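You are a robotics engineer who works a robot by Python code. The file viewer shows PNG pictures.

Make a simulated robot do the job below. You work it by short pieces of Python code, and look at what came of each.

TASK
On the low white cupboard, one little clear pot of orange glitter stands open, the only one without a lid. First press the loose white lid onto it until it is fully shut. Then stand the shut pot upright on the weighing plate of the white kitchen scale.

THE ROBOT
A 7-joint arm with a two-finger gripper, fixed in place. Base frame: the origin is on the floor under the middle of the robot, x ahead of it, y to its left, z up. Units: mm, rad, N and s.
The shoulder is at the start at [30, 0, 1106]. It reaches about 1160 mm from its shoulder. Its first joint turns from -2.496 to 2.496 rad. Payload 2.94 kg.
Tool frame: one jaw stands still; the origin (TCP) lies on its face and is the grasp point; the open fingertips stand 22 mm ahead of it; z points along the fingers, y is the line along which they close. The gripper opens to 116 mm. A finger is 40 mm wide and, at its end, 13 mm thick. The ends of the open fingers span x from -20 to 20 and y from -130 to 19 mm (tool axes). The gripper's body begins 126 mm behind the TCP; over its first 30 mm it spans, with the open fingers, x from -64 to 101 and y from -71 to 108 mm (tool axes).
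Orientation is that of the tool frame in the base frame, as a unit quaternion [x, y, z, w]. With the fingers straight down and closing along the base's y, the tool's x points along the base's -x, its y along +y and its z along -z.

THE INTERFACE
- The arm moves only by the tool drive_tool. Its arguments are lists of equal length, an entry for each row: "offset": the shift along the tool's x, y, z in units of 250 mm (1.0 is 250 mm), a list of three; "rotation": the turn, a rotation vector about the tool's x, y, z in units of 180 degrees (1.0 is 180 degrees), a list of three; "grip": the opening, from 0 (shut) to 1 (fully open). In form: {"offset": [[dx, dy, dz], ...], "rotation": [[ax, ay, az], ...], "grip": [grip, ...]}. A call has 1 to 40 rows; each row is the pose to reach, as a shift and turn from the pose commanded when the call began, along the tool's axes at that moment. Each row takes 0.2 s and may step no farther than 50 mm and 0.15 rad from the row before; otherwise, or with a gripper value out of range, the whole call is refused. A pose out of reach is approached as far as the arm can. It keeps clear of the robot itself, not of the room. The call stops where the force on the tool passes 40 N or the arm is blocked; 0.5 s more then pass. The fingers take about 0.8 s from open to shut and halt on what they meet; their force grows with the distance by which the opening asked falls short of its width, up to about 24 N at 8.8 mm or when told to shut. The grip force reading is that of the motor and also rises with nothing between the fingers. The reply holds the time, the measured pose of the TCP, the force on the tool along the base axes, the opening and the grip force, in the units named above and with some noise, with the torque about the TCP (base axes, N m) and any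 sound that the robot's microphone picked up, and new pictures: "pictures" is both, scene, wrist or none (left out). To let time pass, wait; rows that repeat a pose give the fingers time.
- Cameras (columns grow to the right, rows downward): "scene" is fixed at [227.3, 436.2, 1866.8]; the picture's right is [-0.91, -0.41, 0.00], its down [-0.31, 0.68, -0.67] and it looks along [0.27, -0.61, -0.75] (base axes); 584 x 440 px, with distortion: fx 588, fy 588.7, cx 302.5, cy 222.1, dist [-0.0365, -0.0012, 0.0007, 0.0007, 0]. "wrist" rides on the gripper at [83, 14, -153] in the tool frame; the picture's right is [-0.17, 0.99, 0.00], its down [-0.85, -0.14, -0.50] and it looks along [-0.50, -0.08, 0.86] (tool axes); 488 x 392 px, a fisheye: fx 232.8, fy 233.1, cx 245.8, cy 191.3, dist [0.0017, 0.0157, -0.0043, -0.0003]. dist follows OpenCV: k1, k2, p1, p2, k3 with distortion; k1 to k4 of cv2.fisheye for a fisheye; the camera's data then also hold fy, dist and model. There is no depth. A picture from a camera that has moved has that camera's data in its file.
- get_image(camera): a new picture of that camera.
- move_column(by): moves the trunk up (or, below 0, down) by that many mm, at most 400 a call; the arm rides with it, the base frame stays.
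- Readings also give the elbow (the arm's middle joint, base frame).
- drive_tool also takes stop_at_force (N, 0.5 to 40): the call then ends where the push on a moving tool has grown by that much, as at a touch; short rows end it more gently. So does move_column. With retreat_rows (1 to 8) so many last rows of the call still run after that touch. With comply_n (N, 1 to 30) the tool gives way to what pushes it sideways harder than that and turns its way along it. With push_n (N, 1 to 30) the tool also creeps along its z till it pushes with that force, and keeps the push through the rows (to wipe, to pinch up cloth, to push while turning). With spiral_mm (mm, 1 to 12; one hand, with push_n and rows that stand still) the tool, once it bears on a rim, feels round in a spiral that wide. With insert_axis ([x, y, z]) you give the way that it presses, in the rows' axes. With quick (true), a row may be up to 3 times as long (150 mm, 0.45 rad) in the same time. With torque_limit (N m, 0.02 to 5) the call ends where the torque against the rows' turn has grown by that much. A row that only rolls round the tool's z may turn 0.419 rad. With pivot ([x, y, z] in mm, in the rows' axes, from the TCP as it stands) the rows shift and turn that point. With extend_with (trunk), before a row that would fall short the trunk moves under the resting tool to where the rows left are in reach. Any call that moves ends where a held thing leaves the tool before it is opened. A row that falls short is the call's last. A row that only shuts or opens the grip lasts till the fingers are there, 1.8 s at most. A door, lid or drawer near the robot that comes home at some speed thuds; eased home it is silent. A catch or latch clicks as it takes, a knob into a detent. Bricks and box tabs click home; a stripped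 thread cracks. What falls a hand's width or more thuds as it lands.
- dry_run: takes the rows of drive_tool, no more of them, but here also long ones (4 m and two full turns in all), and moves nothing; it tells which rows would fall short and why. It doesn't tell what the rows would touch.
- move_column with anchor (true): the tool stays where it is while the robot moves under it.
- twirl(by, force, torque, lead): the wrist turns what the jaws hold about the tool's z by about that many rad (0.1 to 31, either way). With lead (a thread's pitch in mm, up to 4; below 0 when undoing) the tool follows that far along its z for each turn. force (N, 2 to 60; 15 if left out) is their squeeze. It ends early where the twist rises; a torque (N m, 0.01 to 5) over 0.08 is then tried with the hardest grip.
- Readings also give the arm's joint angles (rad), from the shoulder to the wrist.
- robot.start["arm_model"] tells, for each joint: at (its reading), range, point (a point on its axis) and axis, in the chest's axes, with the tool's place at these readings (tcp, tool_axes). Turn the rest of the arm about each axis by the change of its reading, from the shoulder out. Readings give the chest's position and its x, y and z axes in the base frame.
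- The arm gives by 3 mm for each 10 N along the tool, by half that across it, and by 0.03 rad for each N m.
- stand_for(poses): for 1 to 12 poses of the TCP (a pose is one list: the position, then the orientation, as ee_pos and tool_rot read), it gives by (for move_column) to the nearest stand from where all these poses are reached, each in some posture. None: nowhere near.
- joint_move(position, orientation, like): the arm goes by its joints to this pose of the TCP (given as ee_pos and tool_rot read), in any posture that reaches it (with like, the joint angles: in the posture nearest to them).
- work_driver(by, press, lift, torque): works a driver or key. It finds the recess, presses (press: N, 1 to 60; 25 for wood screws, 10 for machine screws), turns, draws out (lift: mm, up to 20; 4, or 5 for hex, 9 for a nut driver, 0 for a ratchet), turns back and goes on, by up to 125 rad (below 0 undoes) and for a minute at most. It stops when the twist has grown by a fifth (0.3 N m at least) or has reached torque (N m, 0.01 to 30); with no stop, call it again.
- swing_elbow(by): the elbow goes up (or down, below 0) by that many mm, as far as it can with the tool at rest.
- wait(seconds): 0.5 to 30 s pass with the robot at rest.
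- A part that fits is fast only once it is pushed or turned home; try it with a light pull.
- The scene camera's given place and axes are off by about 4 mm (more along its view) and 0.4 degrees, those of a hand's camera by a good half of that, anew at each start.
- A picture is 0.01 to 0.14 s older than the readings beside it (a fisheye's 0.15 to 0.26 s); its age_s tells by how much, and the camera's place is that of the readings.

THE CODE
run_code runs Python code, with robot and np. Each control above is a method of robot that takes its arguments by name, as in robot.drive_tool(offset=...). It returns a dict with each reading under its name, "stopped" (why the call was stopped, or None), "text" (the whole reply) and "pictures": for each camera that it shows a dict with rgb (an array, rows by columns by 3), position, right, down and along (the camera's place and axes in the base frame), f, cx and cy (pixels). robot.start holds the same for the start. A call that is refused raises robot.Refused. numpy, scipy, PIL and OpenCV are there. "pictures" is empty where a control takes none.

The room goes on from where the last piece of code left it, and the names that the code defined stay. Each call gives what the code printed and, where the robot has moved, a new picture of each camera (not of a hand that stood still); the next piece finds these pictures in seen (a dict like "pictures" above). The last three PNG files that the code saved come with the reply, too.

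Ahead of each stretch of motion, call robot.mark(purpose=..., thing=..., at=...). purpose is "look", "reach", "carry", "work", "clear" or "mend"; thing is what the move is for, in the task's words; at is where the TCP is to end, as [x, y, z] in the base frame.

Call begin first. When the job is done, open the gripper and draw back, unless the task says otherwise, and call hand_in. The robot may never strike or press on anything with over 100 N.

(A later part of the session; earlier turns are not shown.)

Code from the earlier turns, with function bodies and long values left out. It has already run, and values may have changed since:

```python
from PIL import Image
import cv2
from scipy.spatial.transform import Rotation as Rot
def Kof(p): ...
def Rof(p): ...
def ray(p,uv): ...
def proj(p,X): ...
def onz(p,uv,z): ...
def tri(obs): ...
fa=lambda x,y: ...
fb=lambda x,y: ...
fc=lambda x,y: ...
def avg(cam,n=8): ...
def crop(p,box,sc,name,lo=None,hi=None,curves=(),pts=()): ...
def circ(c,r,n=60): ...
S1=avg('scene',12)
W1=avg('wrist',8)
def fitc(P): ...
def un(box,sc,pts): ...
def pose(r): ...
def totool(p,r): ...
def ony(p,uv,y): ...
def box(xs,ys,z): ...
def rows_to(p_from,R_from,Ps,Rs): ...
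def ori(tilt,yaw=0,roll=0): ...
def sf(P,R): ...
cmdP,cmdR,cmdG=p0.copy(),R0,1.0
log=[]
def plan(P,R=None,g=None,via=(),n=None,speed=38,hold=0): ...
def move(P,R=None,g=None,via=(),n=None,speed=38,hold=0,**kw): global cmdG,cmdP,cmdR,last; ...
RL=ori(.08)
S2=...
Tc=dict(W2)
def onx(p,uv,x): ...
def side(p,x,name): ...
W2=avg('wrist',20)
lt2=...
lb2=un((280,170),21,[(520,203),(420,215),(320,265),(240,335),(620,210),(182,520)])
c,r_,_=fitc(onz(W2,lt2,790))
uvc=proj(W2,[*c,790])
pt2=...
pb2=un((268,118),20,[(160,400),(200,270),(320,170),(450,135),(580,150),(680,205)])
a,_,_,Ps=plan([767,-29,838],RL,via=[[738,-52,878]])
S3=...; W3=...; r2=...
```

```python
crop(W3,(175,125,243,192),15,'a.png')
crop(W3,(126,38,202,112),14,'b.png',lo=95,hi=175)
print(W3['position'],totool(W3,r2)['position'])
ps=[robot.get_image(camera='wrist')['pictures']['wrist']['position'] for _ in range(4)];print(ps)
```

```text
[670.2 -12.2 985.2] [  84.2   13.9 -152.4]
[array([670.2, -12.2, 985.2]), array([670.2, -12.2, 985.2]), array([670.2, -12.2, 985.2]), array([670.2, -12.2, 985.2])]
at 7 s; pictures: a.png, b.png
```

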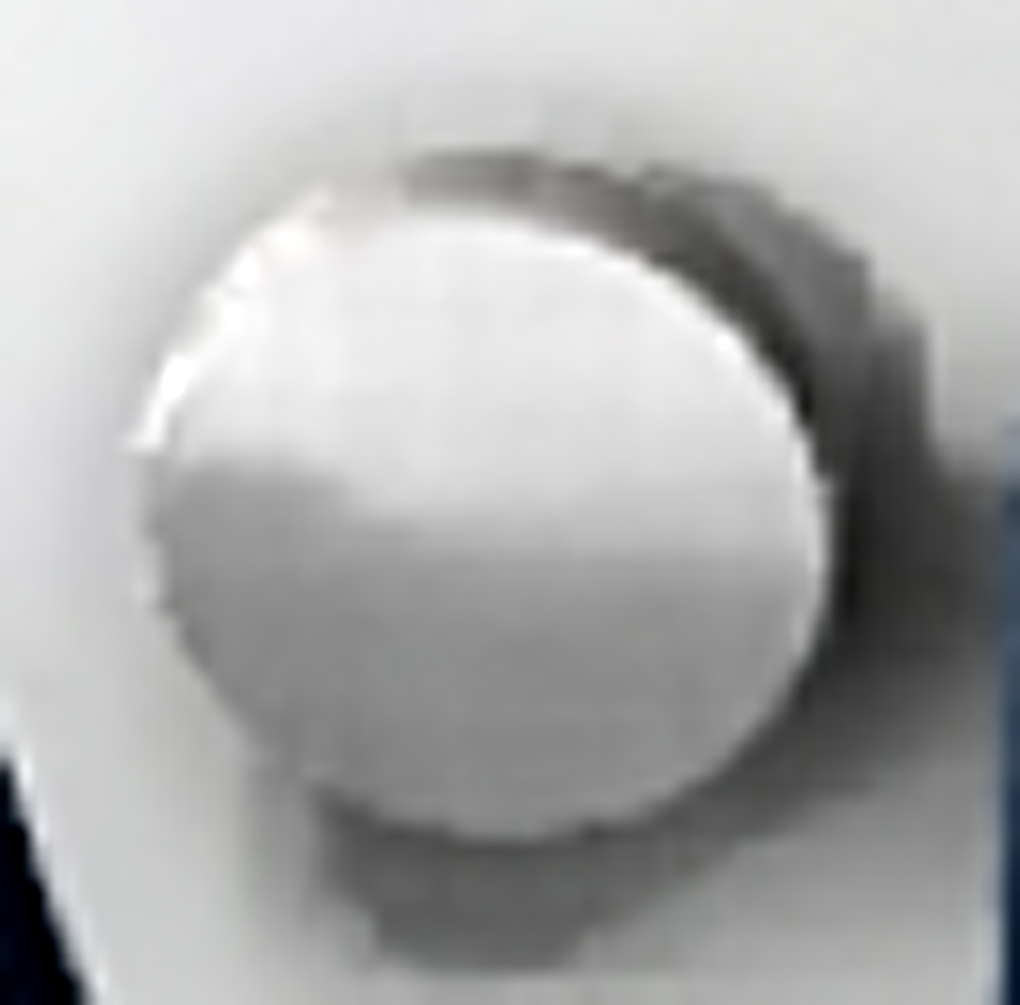

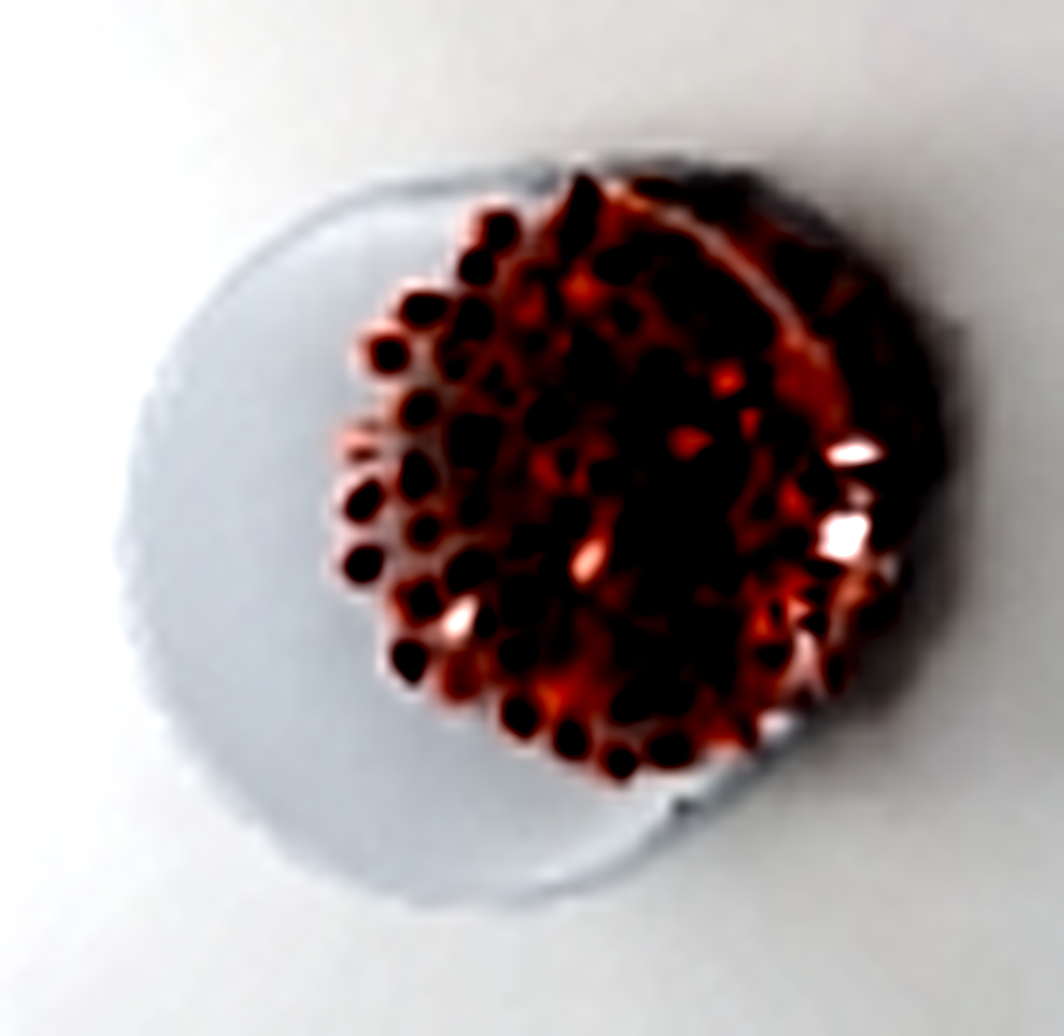

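```python
from scipy.optimize import least_squares
np.set_printoptions(precision=2,suppress=True)
lt3=un((175,125),15,[(450,213),(600,245),(720,325),(800,430),(832,540),(800,680),(720,775),(620,820),(510,838),(400,820),(310,780),(215,700),(165,600),(150,510)])
lb3=un((175,125),15,[(470,152),(570,168),(660,195),(760,270),(310,192),(220,275),(160,370)])
pt3=un((126,38),14,[(430,178),(330,203),(230,275),(160,375),(120,500),(125,620),(175,740),(270,845),(380,898),(490,912),(600,885),(690,822),(700,225),(780,295)])
def fit3(obs,x0):
    def f(x): return np.concatenate([np.linalg.norm(onz(p,uv,x[2])[:,:2]-x[:2],axis=1)-x[3] for p,uv in obs])
    o=least_squares(f,x0);return o.x,np.std(o.fun)
print('lid',fit3([(W2,lt2),(W3,lt3)],[770,-57,790,22]))
print('lidb',fit3([(W2,lb2),(W3,lb3)],[770,-57,780,22]))
print('pot',fit3([(W2,pt2),(W3,pt3)],[684,-69,812,20]))
for z in(788,790,792,794):print(z,fitc(onz(W3,lt3,z)),fitc(onz(W2,lt2,z)))
for z in(806,809,812):print(z,fitc(onz(W3,pt3,z)),fitc(onz(W2,pt2,z)))
```

```text
lid (array([755.9 , -59.31, 807.91,  20.07]), np.float64(0.9242607814727368))
lidb (array([755.62, -59.12, 802.1 ,  21.96]), np.float64(0.47837505994294793))
pot (array([675.62, -71.39, 827.64,  19.06]), np.float64(0.6001496799161518))
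788 (array([764.46, -64.11]), np.float64(22.16787368812219), np.float64(0.2538819680324977)) (array([772.32, -56.24]), np.float64(22.153078639410026), np.float64(0.21196852089006077))
790 (array([763.51, -63.58]), np.float64(21.943047382983732), np.float64(0.2513071002025065)) (array([770.76, -56.64]), np.float64(21.985759314323488), np.float64(0.21036755018845518))
792 (array([762.55, -63.06]), np.float64(21.718221077821717), np.float64(0.24873223237241895)) (array([769.2 , -57.04]), np.float64(21.818439989253896), np.float64(0.20876657948688318))
794 (array([761.59, -62.53]), np.float64(21.493394772673167), np.float64(0.24615736454248036)) (array([767.64, -57.45]), np.float64(21.65112066419117), np.float64(0.20716560878527374))
806 (array([675.9 , -79.12]), np.float64(21.510909535904705), np.float64(0.40392236879574195)) (array([686.64, -68.27]), np.float64(21.13974465114313), np.float64(0.2772412858373451))
809 (array([675.8, -78. ]), np.float64(21.150793862845237), np.float64(0.39716027556747746)) (array([685.17, -68.77]), np.float64(20.882778549206833), np.float64(0.2738712539998049))
812 (array([675.71, -76.88]), np.float64(20.790678189808308), np.float64(0.3903981823391857)) (array([683.71, -69.27]), np.float64(20.625812447300834), np.float64(0.2705012221622877))
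at 7 s; pictures: none, as the robot has not moved
```

```python
print(np.abs(Tc['rgb']-W2['rgb']).mean(),Tc['age_s'],W2['age_s'],W3['age_s'],np.abs(seen['wrist']['rgb']-W3['rgb']).mean())
for p in (W1,W2,W3): print(p['position'],np.round(Rof(p).T,4).tolist())
crop(W1,(0,0,488,392),2.5,'a.png',lo=0,hi=190)
crop(W2,(0,0,488,392),2.5,'b.png',lo=0,hi=190)
crop(W3,(0,0,488,392),2.5,'c.png',lo=0,hi=190)
```

```text
0.25359556220029006 0.229 0.229 0.248 0.9464282447097692
[ 205.7 -457.2 1254.8] [[0.167, 0.986, 0.0004], [0.8524, -0.1446, 0.5025], [0.4955, -0.0836, -0.8646]]
[ 566.1 -109.6 1052.8] [[0.1691, 0.9855, 0.0125], [0.8058, -0.1455, 0.5741], [0.5676, -0.087, -0.8187]]
[670.2 -12.2 985.2] [[0.1669, 0.9859, 0.0092], [0.808, -0.1421, 0.5719], [0.5651, -0.088, -0.8203]]
at 7 s; pictures: a.png, b.png, c.png
```

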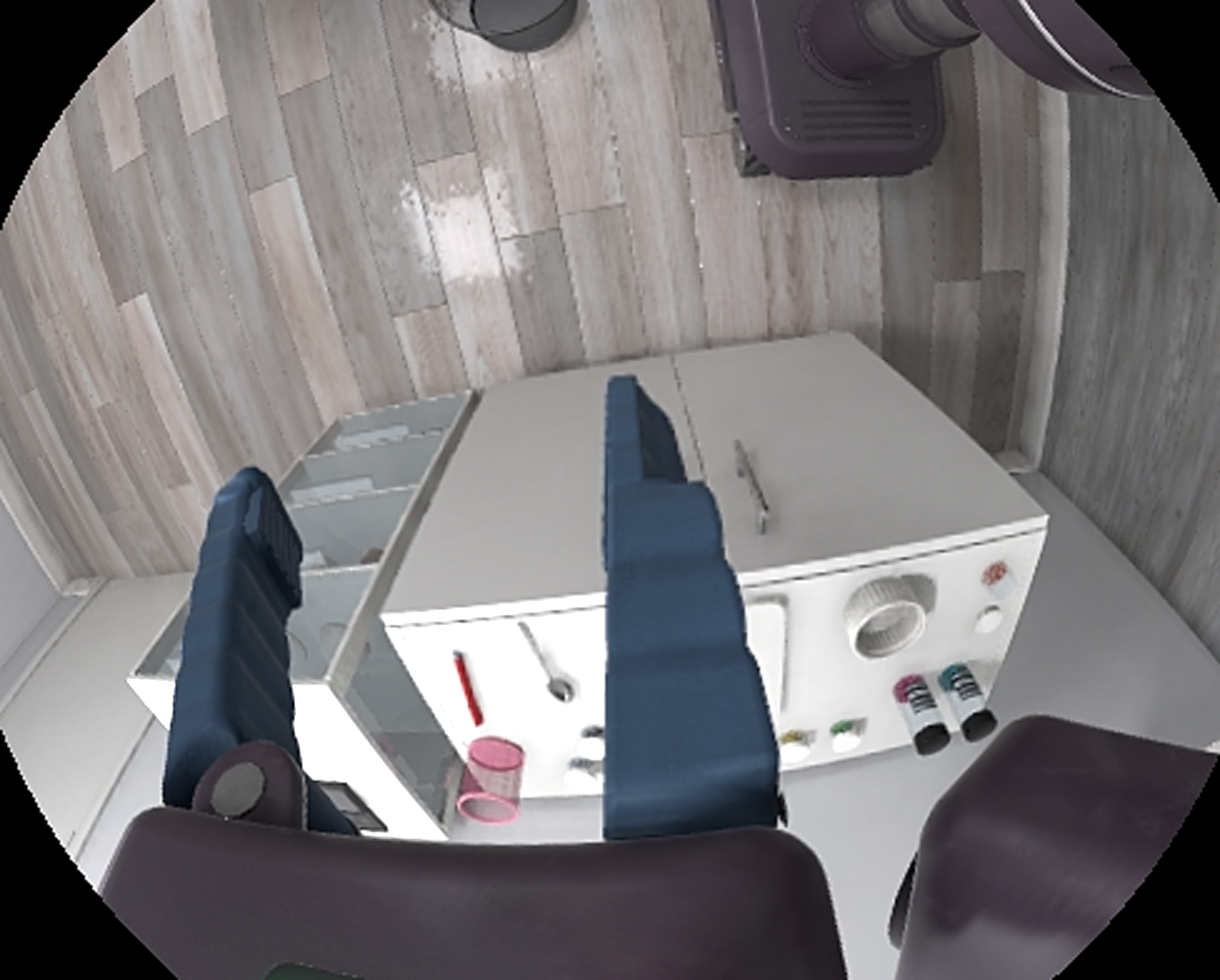

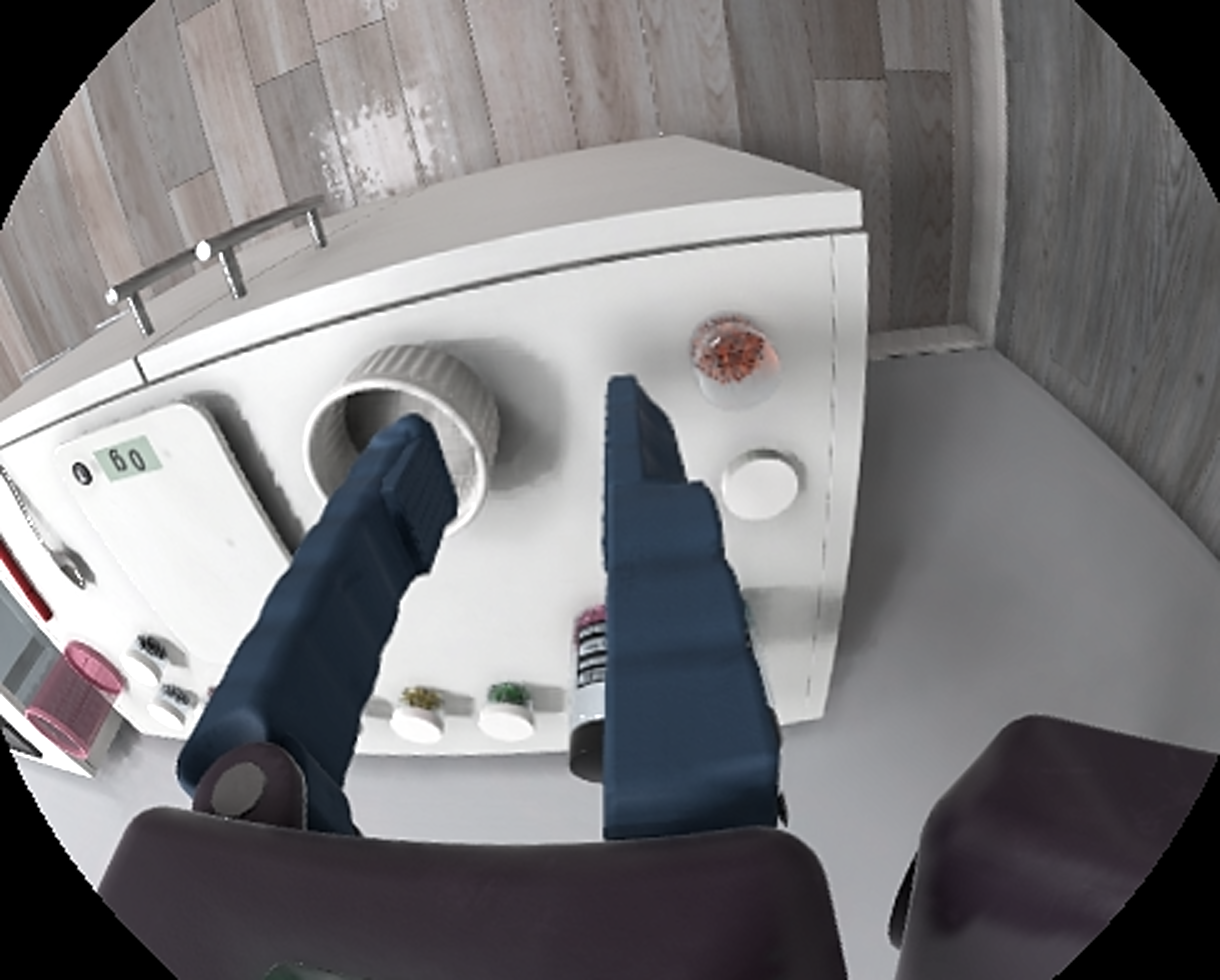

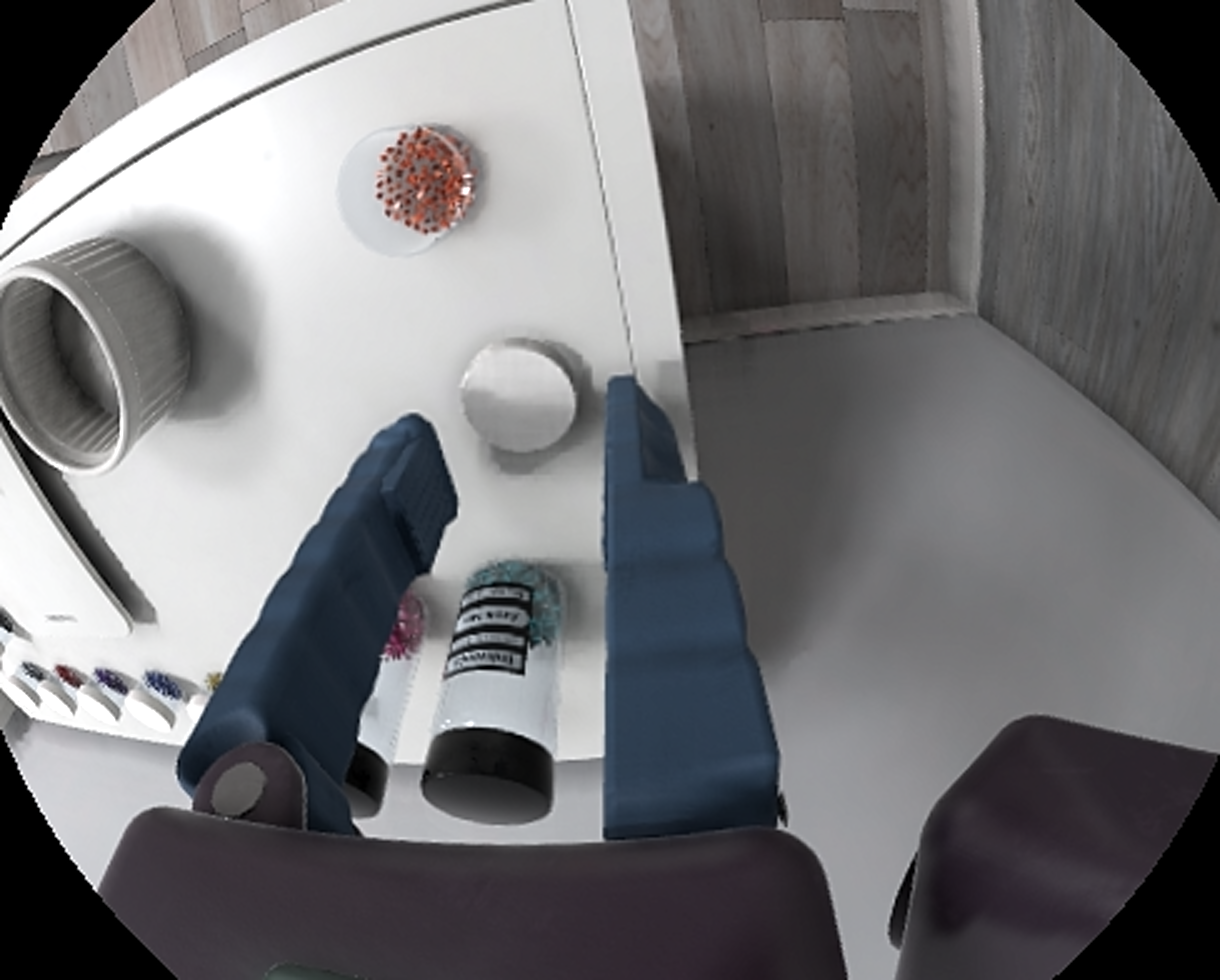

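```python
f25=lambda x,y:np.array([x/2.5-.5,y/2.5-.5])
for a,b_,c in [((1020,451),(968,325),(958,291)),((935,281),(816,80),(765,19)),((979,281),(884,79),(842,20)),((981,271),(886,70),(842,9))]:
    print(onz(W1,f25(*a),0),onz(W2,f25(*b_),0),onz(W3,f25(*c),0))
def ortho(p,z,xr,yr,res):
    xs=np.arange(xr[0],xr[1],res);ys=np.arange(yr[0],yr[1],res)
    Y,X=np.meshgrid(ys,xs);uv=proj(p,np.c_[X.ravel(),Y.ravel(),np.full(Y.size,z)]).astype(np.float32)
    return cv2.remap(np.array(p['rgb'],np.float32),uv[:,0].reshape(Y.shape),uv[:,1].reshape(Y.shape),cv2.INTER_CUBIC)
ims=[ortho(p,782,(590,1000),(-300,40),.65) for p in (S1,W1,W2,W3)]
for im in ims:
    for x in range(600,1000,50): im[int((x-590)/.65),::3]=(255,0,0)
    for y in range(-300,40,50): im[::3,int((y+300)/.65)]=(255,0,0)
Image.fromarray(np.clip(np.vstack([np.hstack(ims[:2]),np.hstack(ims[2:])])*1.3,0,255).astype(np.uint8)).save('a.png')
def toolpose(p):
    R=Rot.from_matrix(Rof(p)@Rof(Tc).T);return p['position']-R.apply(Tc['position']),R
tiles=[]
for S,W in((S1,W1),(S2,W2),(S3,W3)):
    P,R=toolpose(W);print(P)
    u=proj(S,P+R.apply([0,5,10])).astype(int)
    crop(S,(u[0]-20,u[1]-35,u[0]+20,u[1]+15),10,'t.png',lo=0,hi=120,curves=[proj(S,P+R.apply(box((-20,20),(0,9),22))),proj(S,P+R.apply(box((-20,20),(2,22),-48)))])
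    tiles.append(np.array(Image.open('t.png')))
Image.fromarray(np.hstack(tiles)).save('b.png')
import os;os.remove('t.png')
```

```text
[1026.08  585.43    0.  ] [1031.99  590.12    0.  ] [1026.31  607.37    0.  ]
[517.92 253.41   0.  ] [527.05 261.79   0.  ] [522.33 259.49   0.  ]
[523.88 382.93   0.  ] [525.61 394.05   0.  ] [525.61 390.2    0.  ]
[498.91 388.22   0.  ] [508.48 399.7    0.  ] [506.17 392.71   0.  ]
[ 288.7  -471.38 1101.32]
[ 661.91 -124.37  907.04]
[765.57 -27.16 839.17]
at 7 s; pictures: a.png, b.png
```

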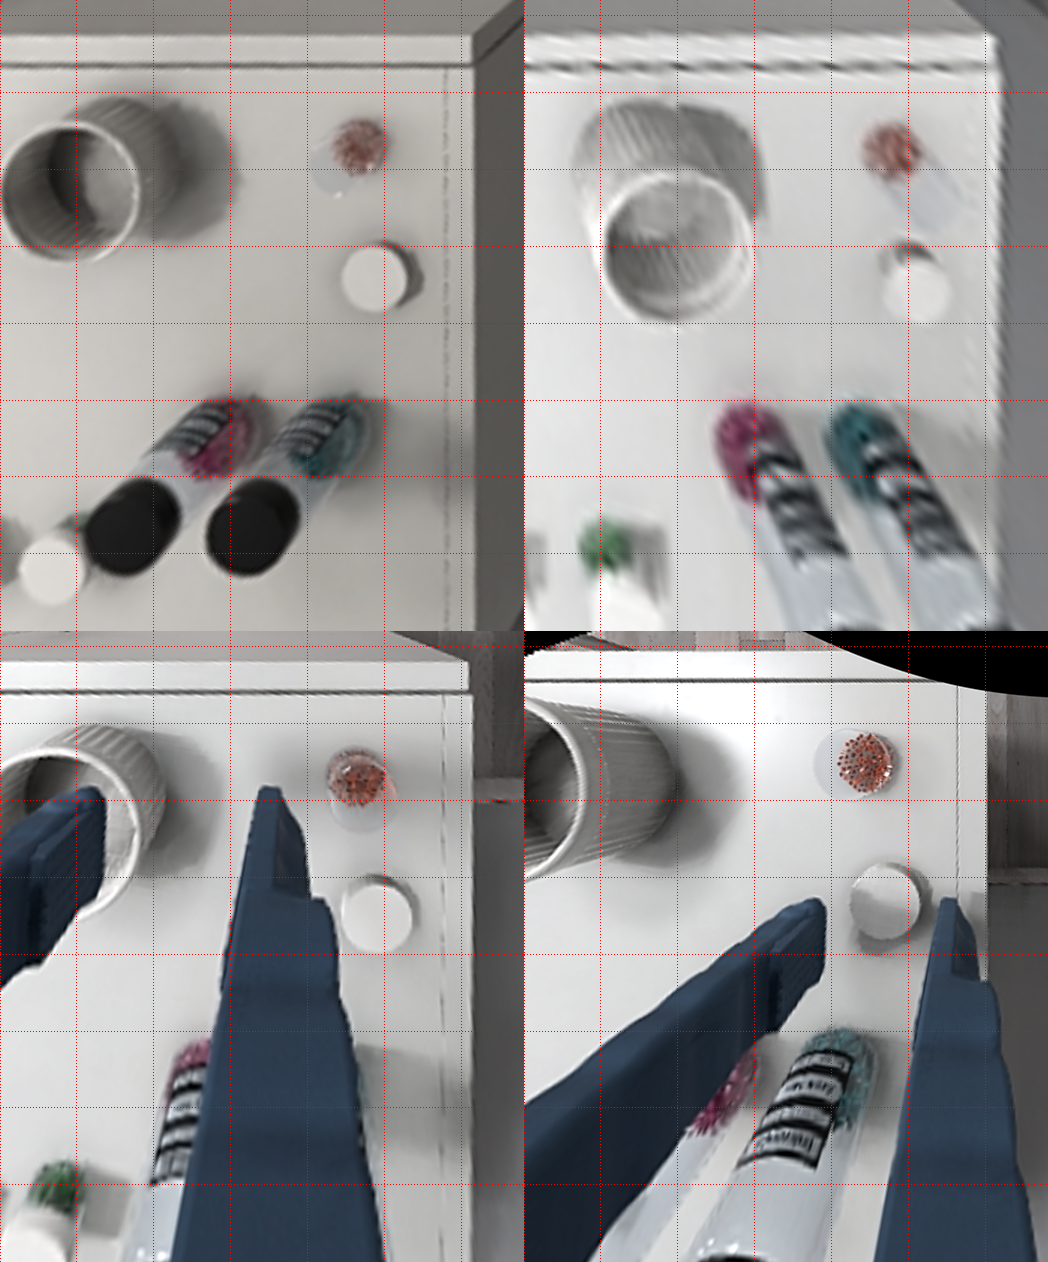

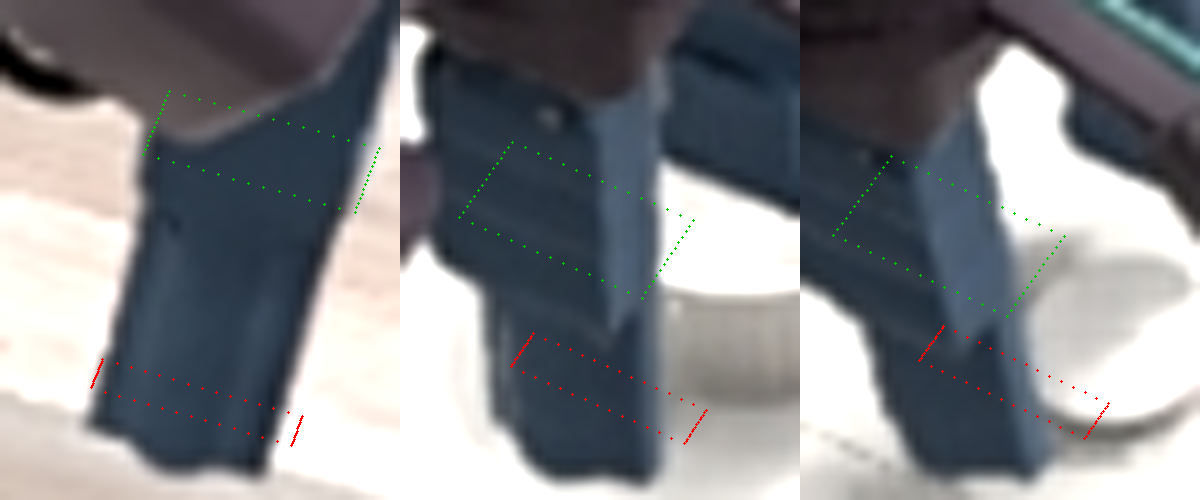

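```python
ims=[ortho(p,782,(590,1080),(-560,40),1.0) for p in (S1,W1,W2,W3)]
for im in ims:
    for x in range(600,1080,100): im[int((x-590)),::3]=(255,0,0)
    for y in range(-500,40,100): im[::3,int((y+560))]=(255,0,0)
Image.fromarray(np.clip(np.vstack([np.hstack(ims[:2]),np.hstack(ims[2:])])*1.3,0,255).astype(np.uint8)).save('a.png')
from scipy.ndimage import map_coordinates,gaussian_filter1d
def prof(p,A,B,n=200,along=None,w=6):
    g=np.array(p['rgb'],float).mean(2);X=np.linspace(A,B,n);v=0
    offs=np.linspace(-w,w,9)
    for o in offs:
        uv=proj(p,X+o*np.array(along));v=v+map_coordinates(g,[uv[:,1],uv[:,0]],order=3)
    return X,v/9
def edge(p,A,B,along,mode):
    X,v=prof(p,np.array(A,float),np.array(B,float),along=along)
    if mode=='dark': i=np.argmin(gaussian_filter1d(v,3))
    elif mode=='fall': i=np.argmin(gaussian_filter1d(v,3,order=1))
    else: i=np.argmax(gaussian_filter1d(v,3,order=1))
    return X[i]
for n,p in (('S',S1),('W1',W1),('W2',W2),('W3',W3)):
    print(n,'gap',[round(edge(p,[612,y,782],[642,y,782],[0,1,0],'dark')[0],1) if n=='W3' else round(edge(p,[620,y,782],[642,y,782],[0,1,0],'dark')[0],1) for y in (-50,-100,-150,-200,-250,-300)])
    print(n,'back',[round(edge(p,[990,y,782],[1050,y,782],[0,1,0],'fall')[0],1) for y in (-20,-60,-70,-200,-215,-250,-300,-350,-480,-520)])
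    print(n,'side',[round(edge(p,[x,-8,782],[x,20,782],[1,0,0],'fall')[1],1) for x in (645,680,720,740,800,900,980)])
```

```text
S gap [np.float64(632.4), np.float64(632.3), np.float64(632.4), np.float64(632.5), np.float64(632.4), np.float64(632.3)]
S back [np.float64(1041.6), np.float64(1041.3), np.float64(1041.3), np.float64(1041.0), np.float64(1041.0), np.float64(1041.0), np.float64(1040.7), np.float64(1040.4), np.float64(1039.7), np.float64(1039.7)]
S side [np.float64(7.6), np.float64(7.6), np.float64(7.6), np.float64(7.9), np.float64(7.9), np.float64(8.0), np.float64(8.5)]
W1 gap [np.float64(633.0), np.float64(633.0), np.float64(633.0), np.float64(633.0), np.float64(632.9), np.float64(632.9)]
W1 back [np.float64(1010.5), np.float64(1010.8), np.float64(1002.4), np.float64(1043.1), np.float64(1043.1), np.float64(1043.4), np.float64(1042.5), np.float64(1016.2), np.float64(1047.6), np.float64(1043.7)]
W1 side [np.float64(9.4), np.float64(9.2), np.float64(8.7), np.float64(8.3), np.float64(7.6), np.float64(7.2), np.float64(6.6)]
W2 gap [np.float64(629.7), np.float64(629.8), np.float64(629.7), np.float64(629.6), np.float64(629.6), np.float64(629.5)]
W2 back [np.float64(1049.1), np.float64(1022.0), np.float64(1019.8), np.float64(1001.8), np.float64(1008.7), np.float64(1048.8), np.float64(1023.2), np.float64(1048.8), np.float64(1048.2), np.float64(1000.3)]
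W2 side [np.float64(6.9), np.float64(6.9), np.float64(6.6), np.float64(6.8), np.float64(6.9), np.float64(6.4), np.float64(5.9)]
W3 gap [np.float64(612.0), np.float64(622.1), np.float64(622.1), np.float64(622.1), np.float64(622.1), np.float64(622.3)]
W3 back [np.float64(1002.1), np.float64(996.9), np.float64(1012.3), np.float64(1006.3), np.float64(1038.8), np.float64(1048.5), np.float64(1048.8), np.float64(1000.9), np.float64(1034.9), np.float64(1048.8)]
W3 side [np.float64(0.2), np.float64(0.6), np.float64(0.7), np.float64(0.9), np.float64(1.1), np.float64(13.9), np.float64(-0.3)]
at 7 s; pictures: a.png
```

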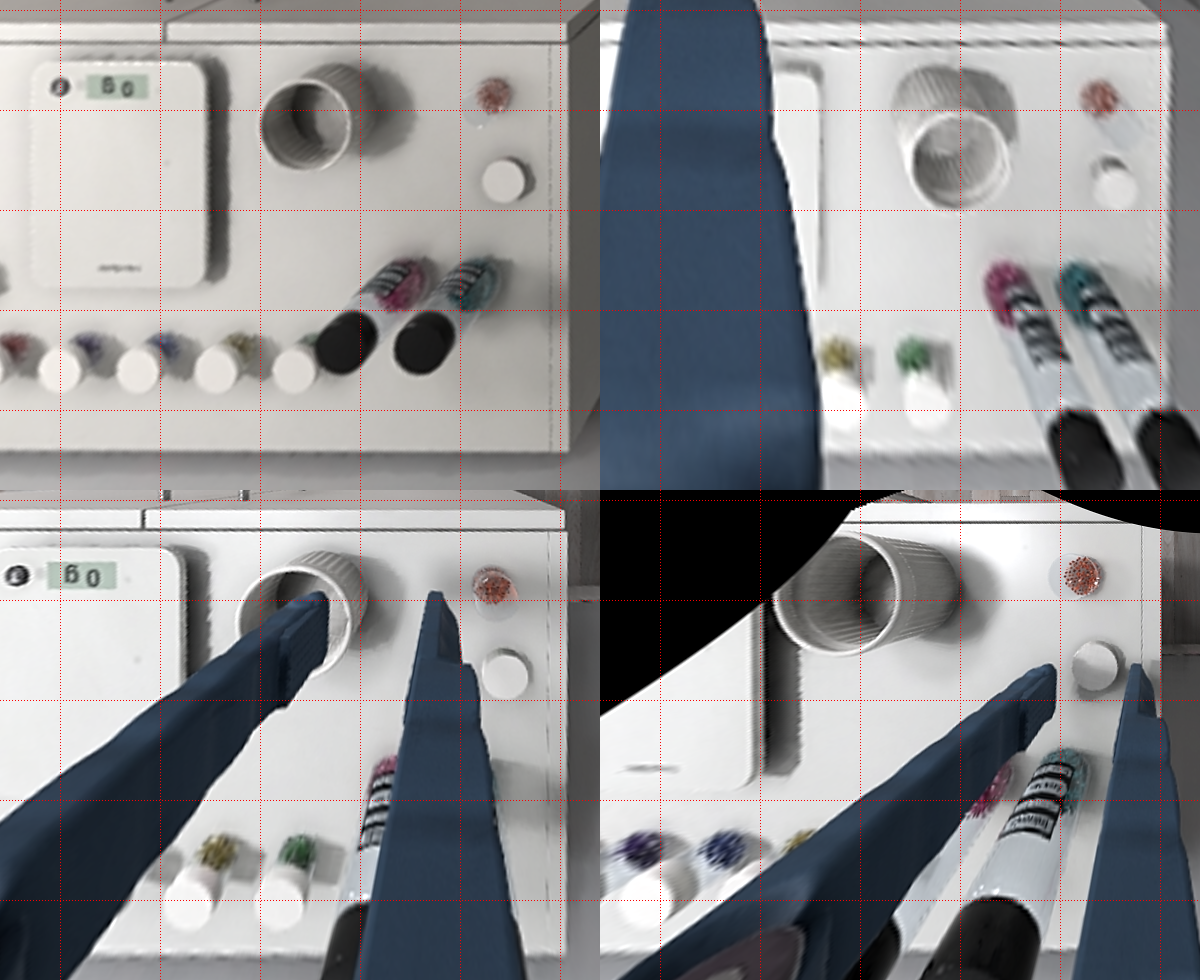

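```python
def path(Ps,Rs,gs,**kw):
    global cmdP,cmdR,cmdG,last
    o,ro=rows_to(cmdP,cmdR,Ps,Rs)
    r=robot.drive_tool(offset=o,rotation=ro,grip=[float(g) for g in gs],**kw);last=r;log.append(r)
    print(r['text'])
    if r['stopped']: cmdP,cmdR=pose(r)
    else: cmdP,cmdR=np.array(Ps[-1],float),Rs[-1]
    cmdG=gs[-1];return r
print(fitc(onz(W3,lt3,806)),fitc(onz(W2,lt2,806)),fitc(onz(W3,lb3,796.5)),fitc(onz(W2,lb2,796.5)))
RG=ori(.04)
Ps=[[764,-31.5,836],[760,-34.5,833],[757.5,-36.5,829.5],[757,-36.8,826],[757,-36.8,823.5]]+[[757,-36.8,z] for z in np.arange(822,809,-1.0)]
Rs=[ori(.068),ori(.052),ori(.043)]+[RG]*(len(Ps)-3)
o,ro=rows_to(cmdP,cmdR,Ps,Rs);d=robot.dry_run(offset=o,rotation=ro,grip=[.48]*len(Ps))['text'];print(d)
if 'every row' in d:
    robot.mark(purpose='reach',thing='loose white lid',at=[756,-36,819])
    r3=path(Ps,Rs,[.48]*len(Ps),stop_at_force=2.5)
    W4=avg('wrist',12);S4=avg('scene',6);print(toolpose(W4)[0])
    crop(W4,(140,130,290,240),7,'a.png')
    crop(S4,(130,280,230,360),10,'b.png')
```

```text
(array([755.86, -59.37]), np.float64(20.14443694174884), np.float64(0.23070815756242755)) (array([758.3 , -59.87]), np.float64(20.647204713782997), np.float64(0.19755978457582804)) (array([756.81, -60.22]), np.float64(21.647974463696798), np.float64(0.18390710778054092)) (array([758.4 , -59.71]), np.float64(20.628360356468175), np.float64(0.1309589634708213))
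every row is in reach
time: 10.2
ee_pos: [757.9, -36.4, 822.0]
tool_rot: [0.002, 1.0, 0.0, 0.022]
wrist_force: [-0.5, -0.3, 0.5]
wrist_torque: [0.0, -0.01, -0.03]
grip_width: 56.4
grasp_force: 0.0
joint angles: [0.206, 0.571, -0.106, 0.014, -0.03, 0.445, 0.014]
elbow: [529.2, -37.9, 1214.5]
joints allow a turn about the tool's z of: [3.142, -2.967]
trunk travel left (down, up): [-282.0, 208.0]
chest position: [3.6, -0.0, 1188.7]
chest axes: [[1.0, 0.0, -0.0026], [0.0, 1.0, 0.0002], [0.0026, -0.0002, 1.0]]
stopped in row 12: the force on the tool changed by as much as was asked; the commanded pose now lies on the row's line, as far along as the tool got
[757.27 -36.77 822.33]
at 10 s; pictures: scene, wrist, a.png, b.png
```

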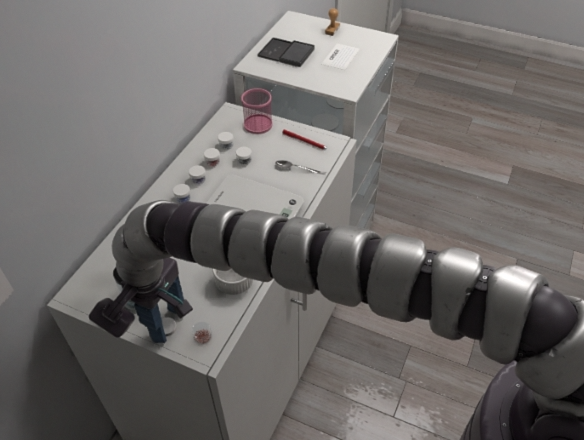

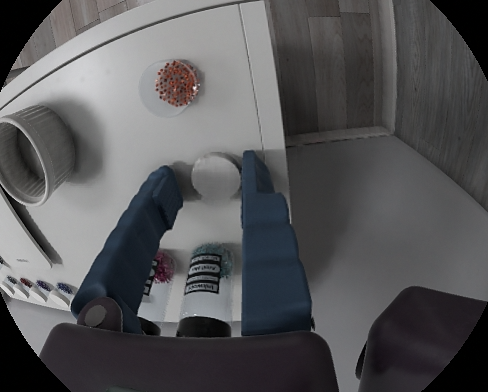

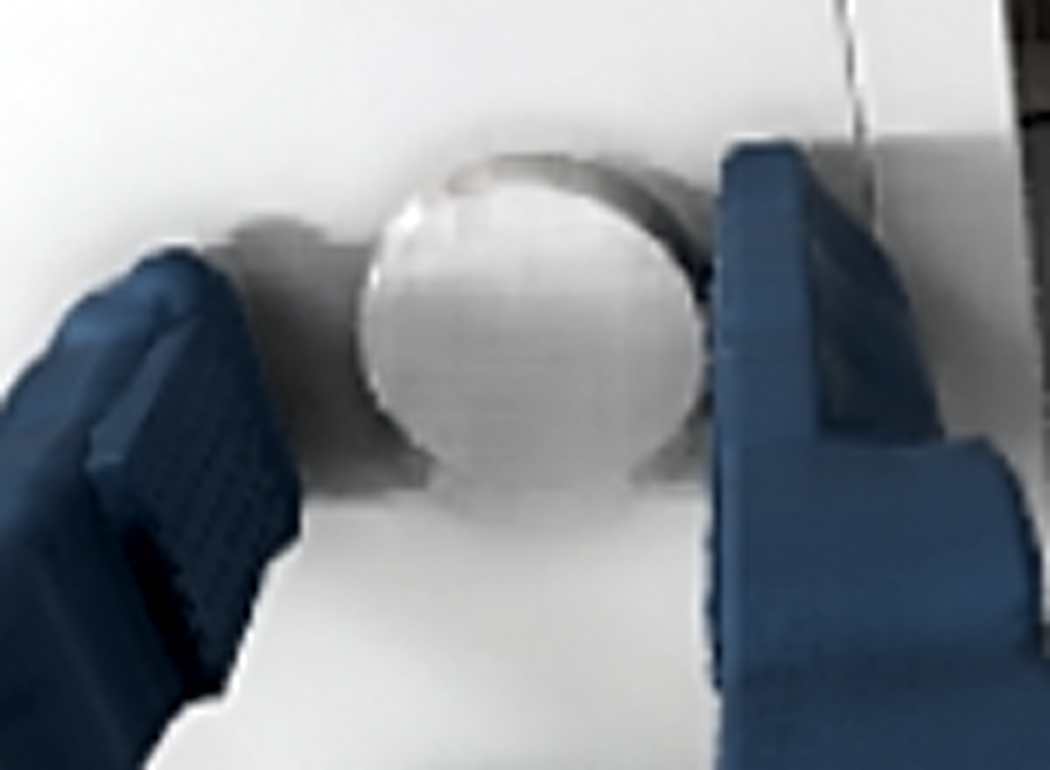

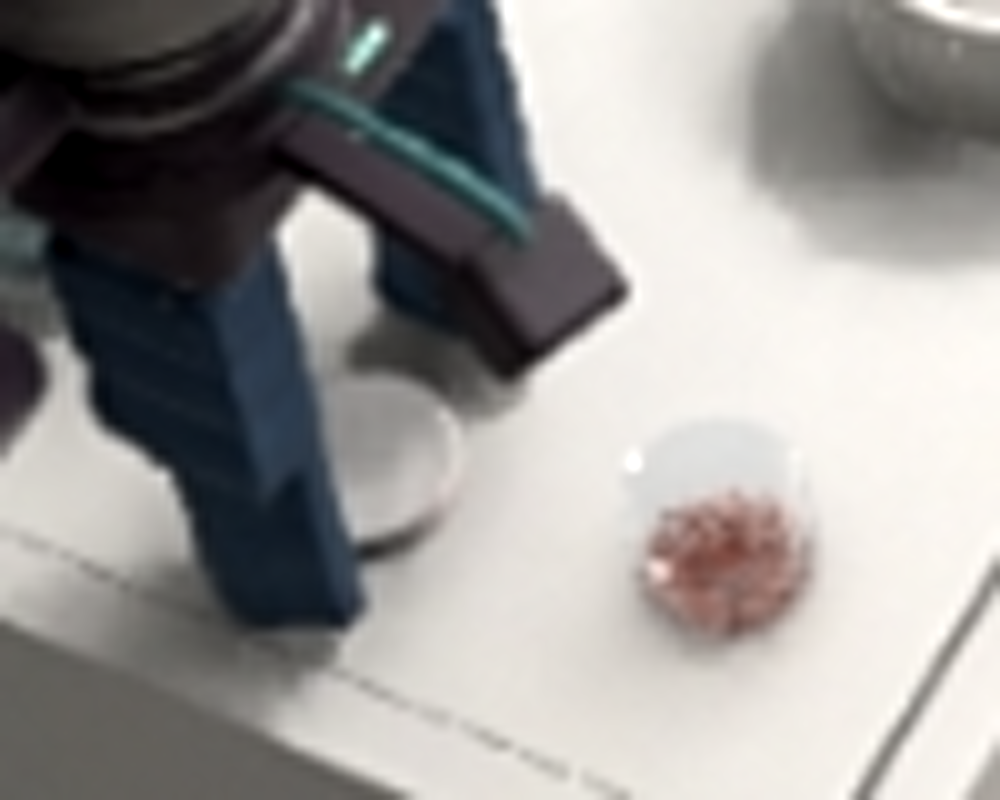

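```python
lt4=un((140,130),7,[(520,183),(600,200),(670,255),(700,320),(703,380),(680,435),(640,472),(425,455),(385,410),(362,345)])
for z in (806,808,810):
    c,r_,e=fitc(onz(W4,lt4,z));P4,R4=toolpose(W4);print(z,c,r_,e,R4.inv().apply(np.r_[c,z]-P4))
crop(W4,(128,48,212,128),13,'b.png',lo=70,hi=175)
crop(W4,(180,140,260,215),13,'a.png')
```

```text
806 [756.81 -61.69] 20.768035727381744 0.3579491872589402 [  1.06 -24.93  16.29]
808 [755.74 -61.22] 20.517969072018936 0.353639142860756 [  2.05 -24.45  14.25]
810 [754.67 -60.74] 20.267902416655552 0.34932909846260535 [  3.04 -23.98  12.21]
at 10 s; pictures: b.png, a.png
```

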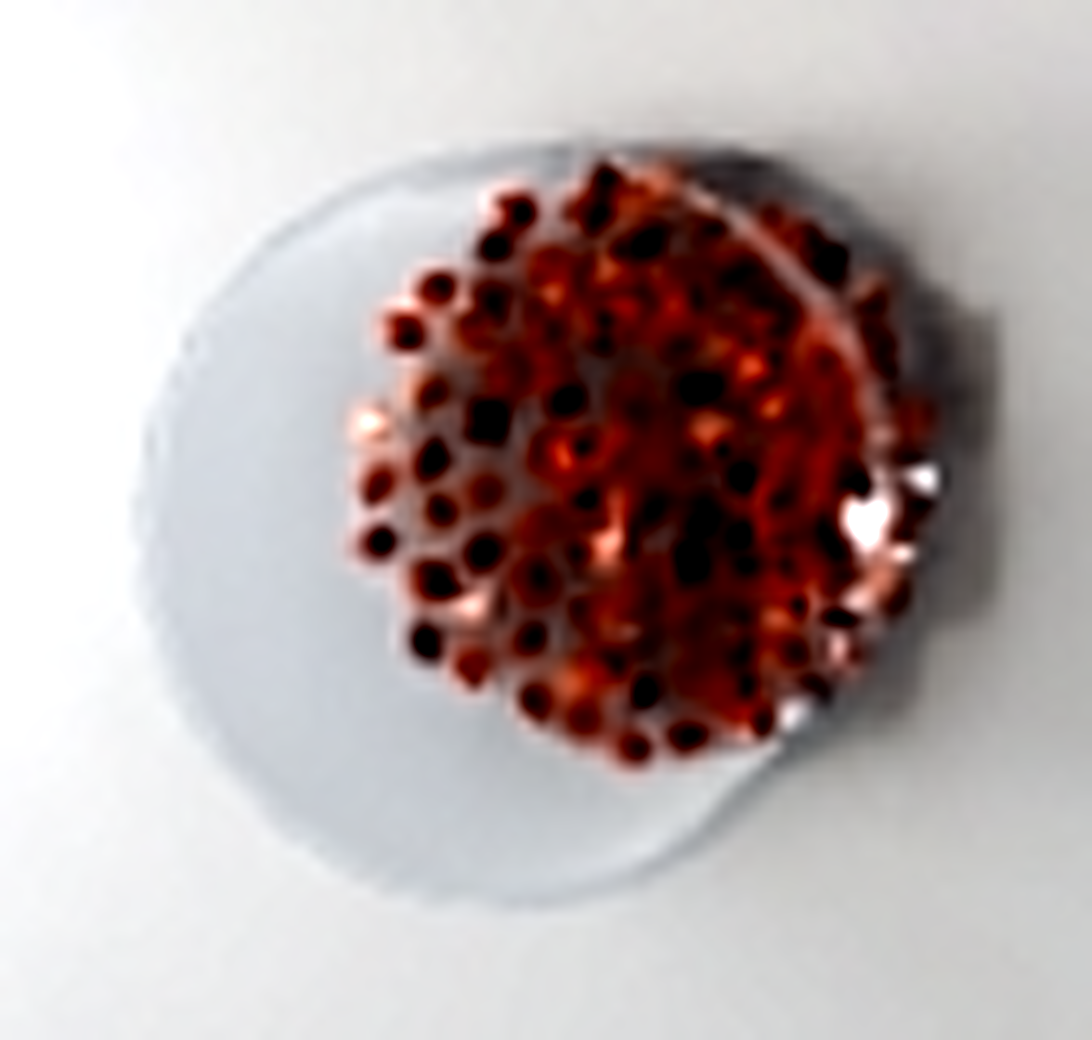

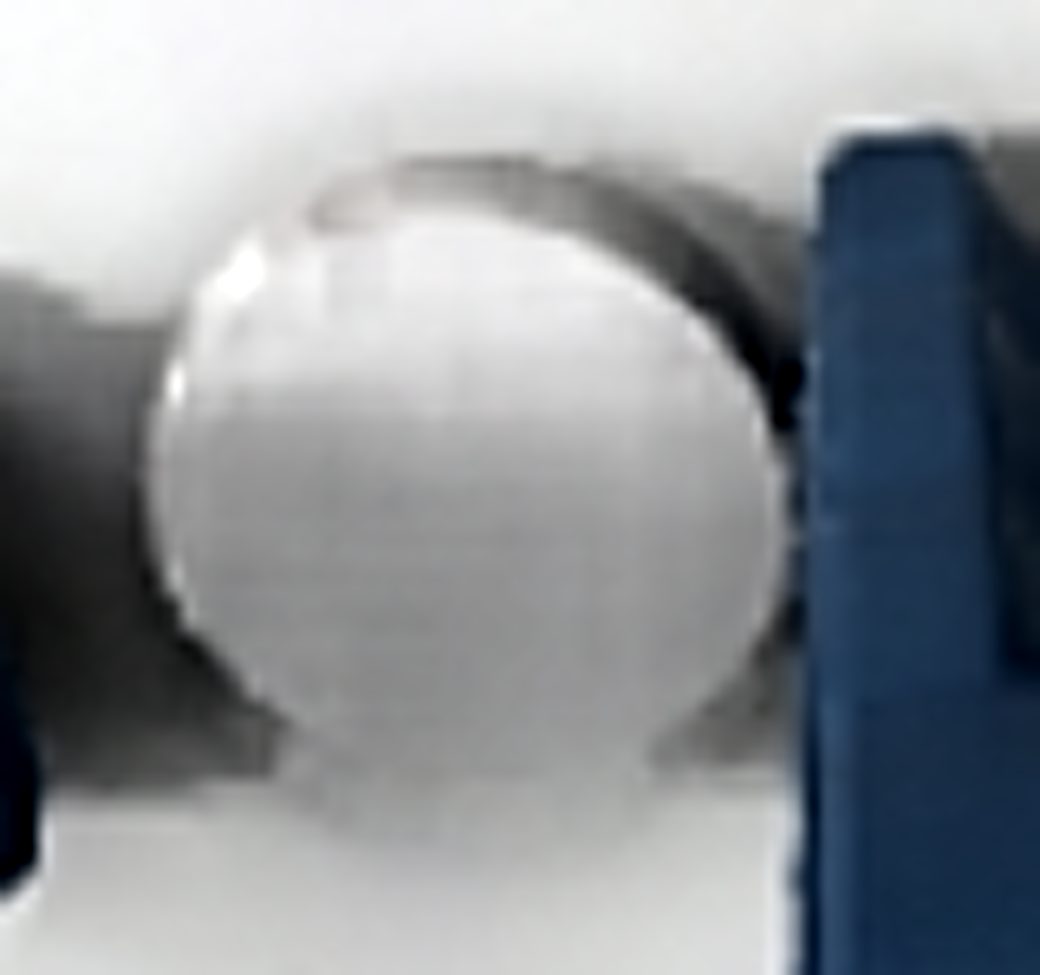

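```python
cmdP=np.array([757,-36.8,821.5]);cmdR=RG
Ps=[cmdP+[0,-y,0] for y in (.7,1.5,2,2,2,2,2,2)]
r4=path(Ps,[RG]*8,[.44,.40,.36,.32,.28,.24,.24,.24])
W5=avg('wrist',12);S5=avg('scene',6);print(toolpose(W5)[0])
crop(W5,(140,130,290,240),7,'a.png')
crop(S5,(130,280,230,360),10,'b.png')
```

```text
time: 13.1
ee_pos: [757.5, -37.1, 824.5]
tool_rot: [-0.002, 1.0, -0.003, 0.02]
wrist_force: [0.3, 0.4, 2.8]
mean force: [-0.29, 0.04, 4.33]
wrist_torque: [-0.08, 0.03, 0.04]
grip_width: 27.9
grasp_force: 0.1
joint angles: [0.206, 0.567, -0.108, 0.014, -0.038, 0.447, 0.012]
elbow: [530.3, -38.1, 1215.4]
joints allow a turn about the tool's z of: [3.142, -2.967]
trunk travel left (down, up): [-282.0, 208.0]
chest position: [3.5, -0.0, 1188.7]
chest axes: [[1.0, 0.0, -0.0025], [0.0, 1.0, 0.0002], [0.0025, -0.0002, 1.0]]
stopped in row 6: the held thing left the tool; the commanded pose is now the measured one
[757.64 -37.35 823.67]
at 13 s; pictures: scene, wrist, a.png, b.png
```

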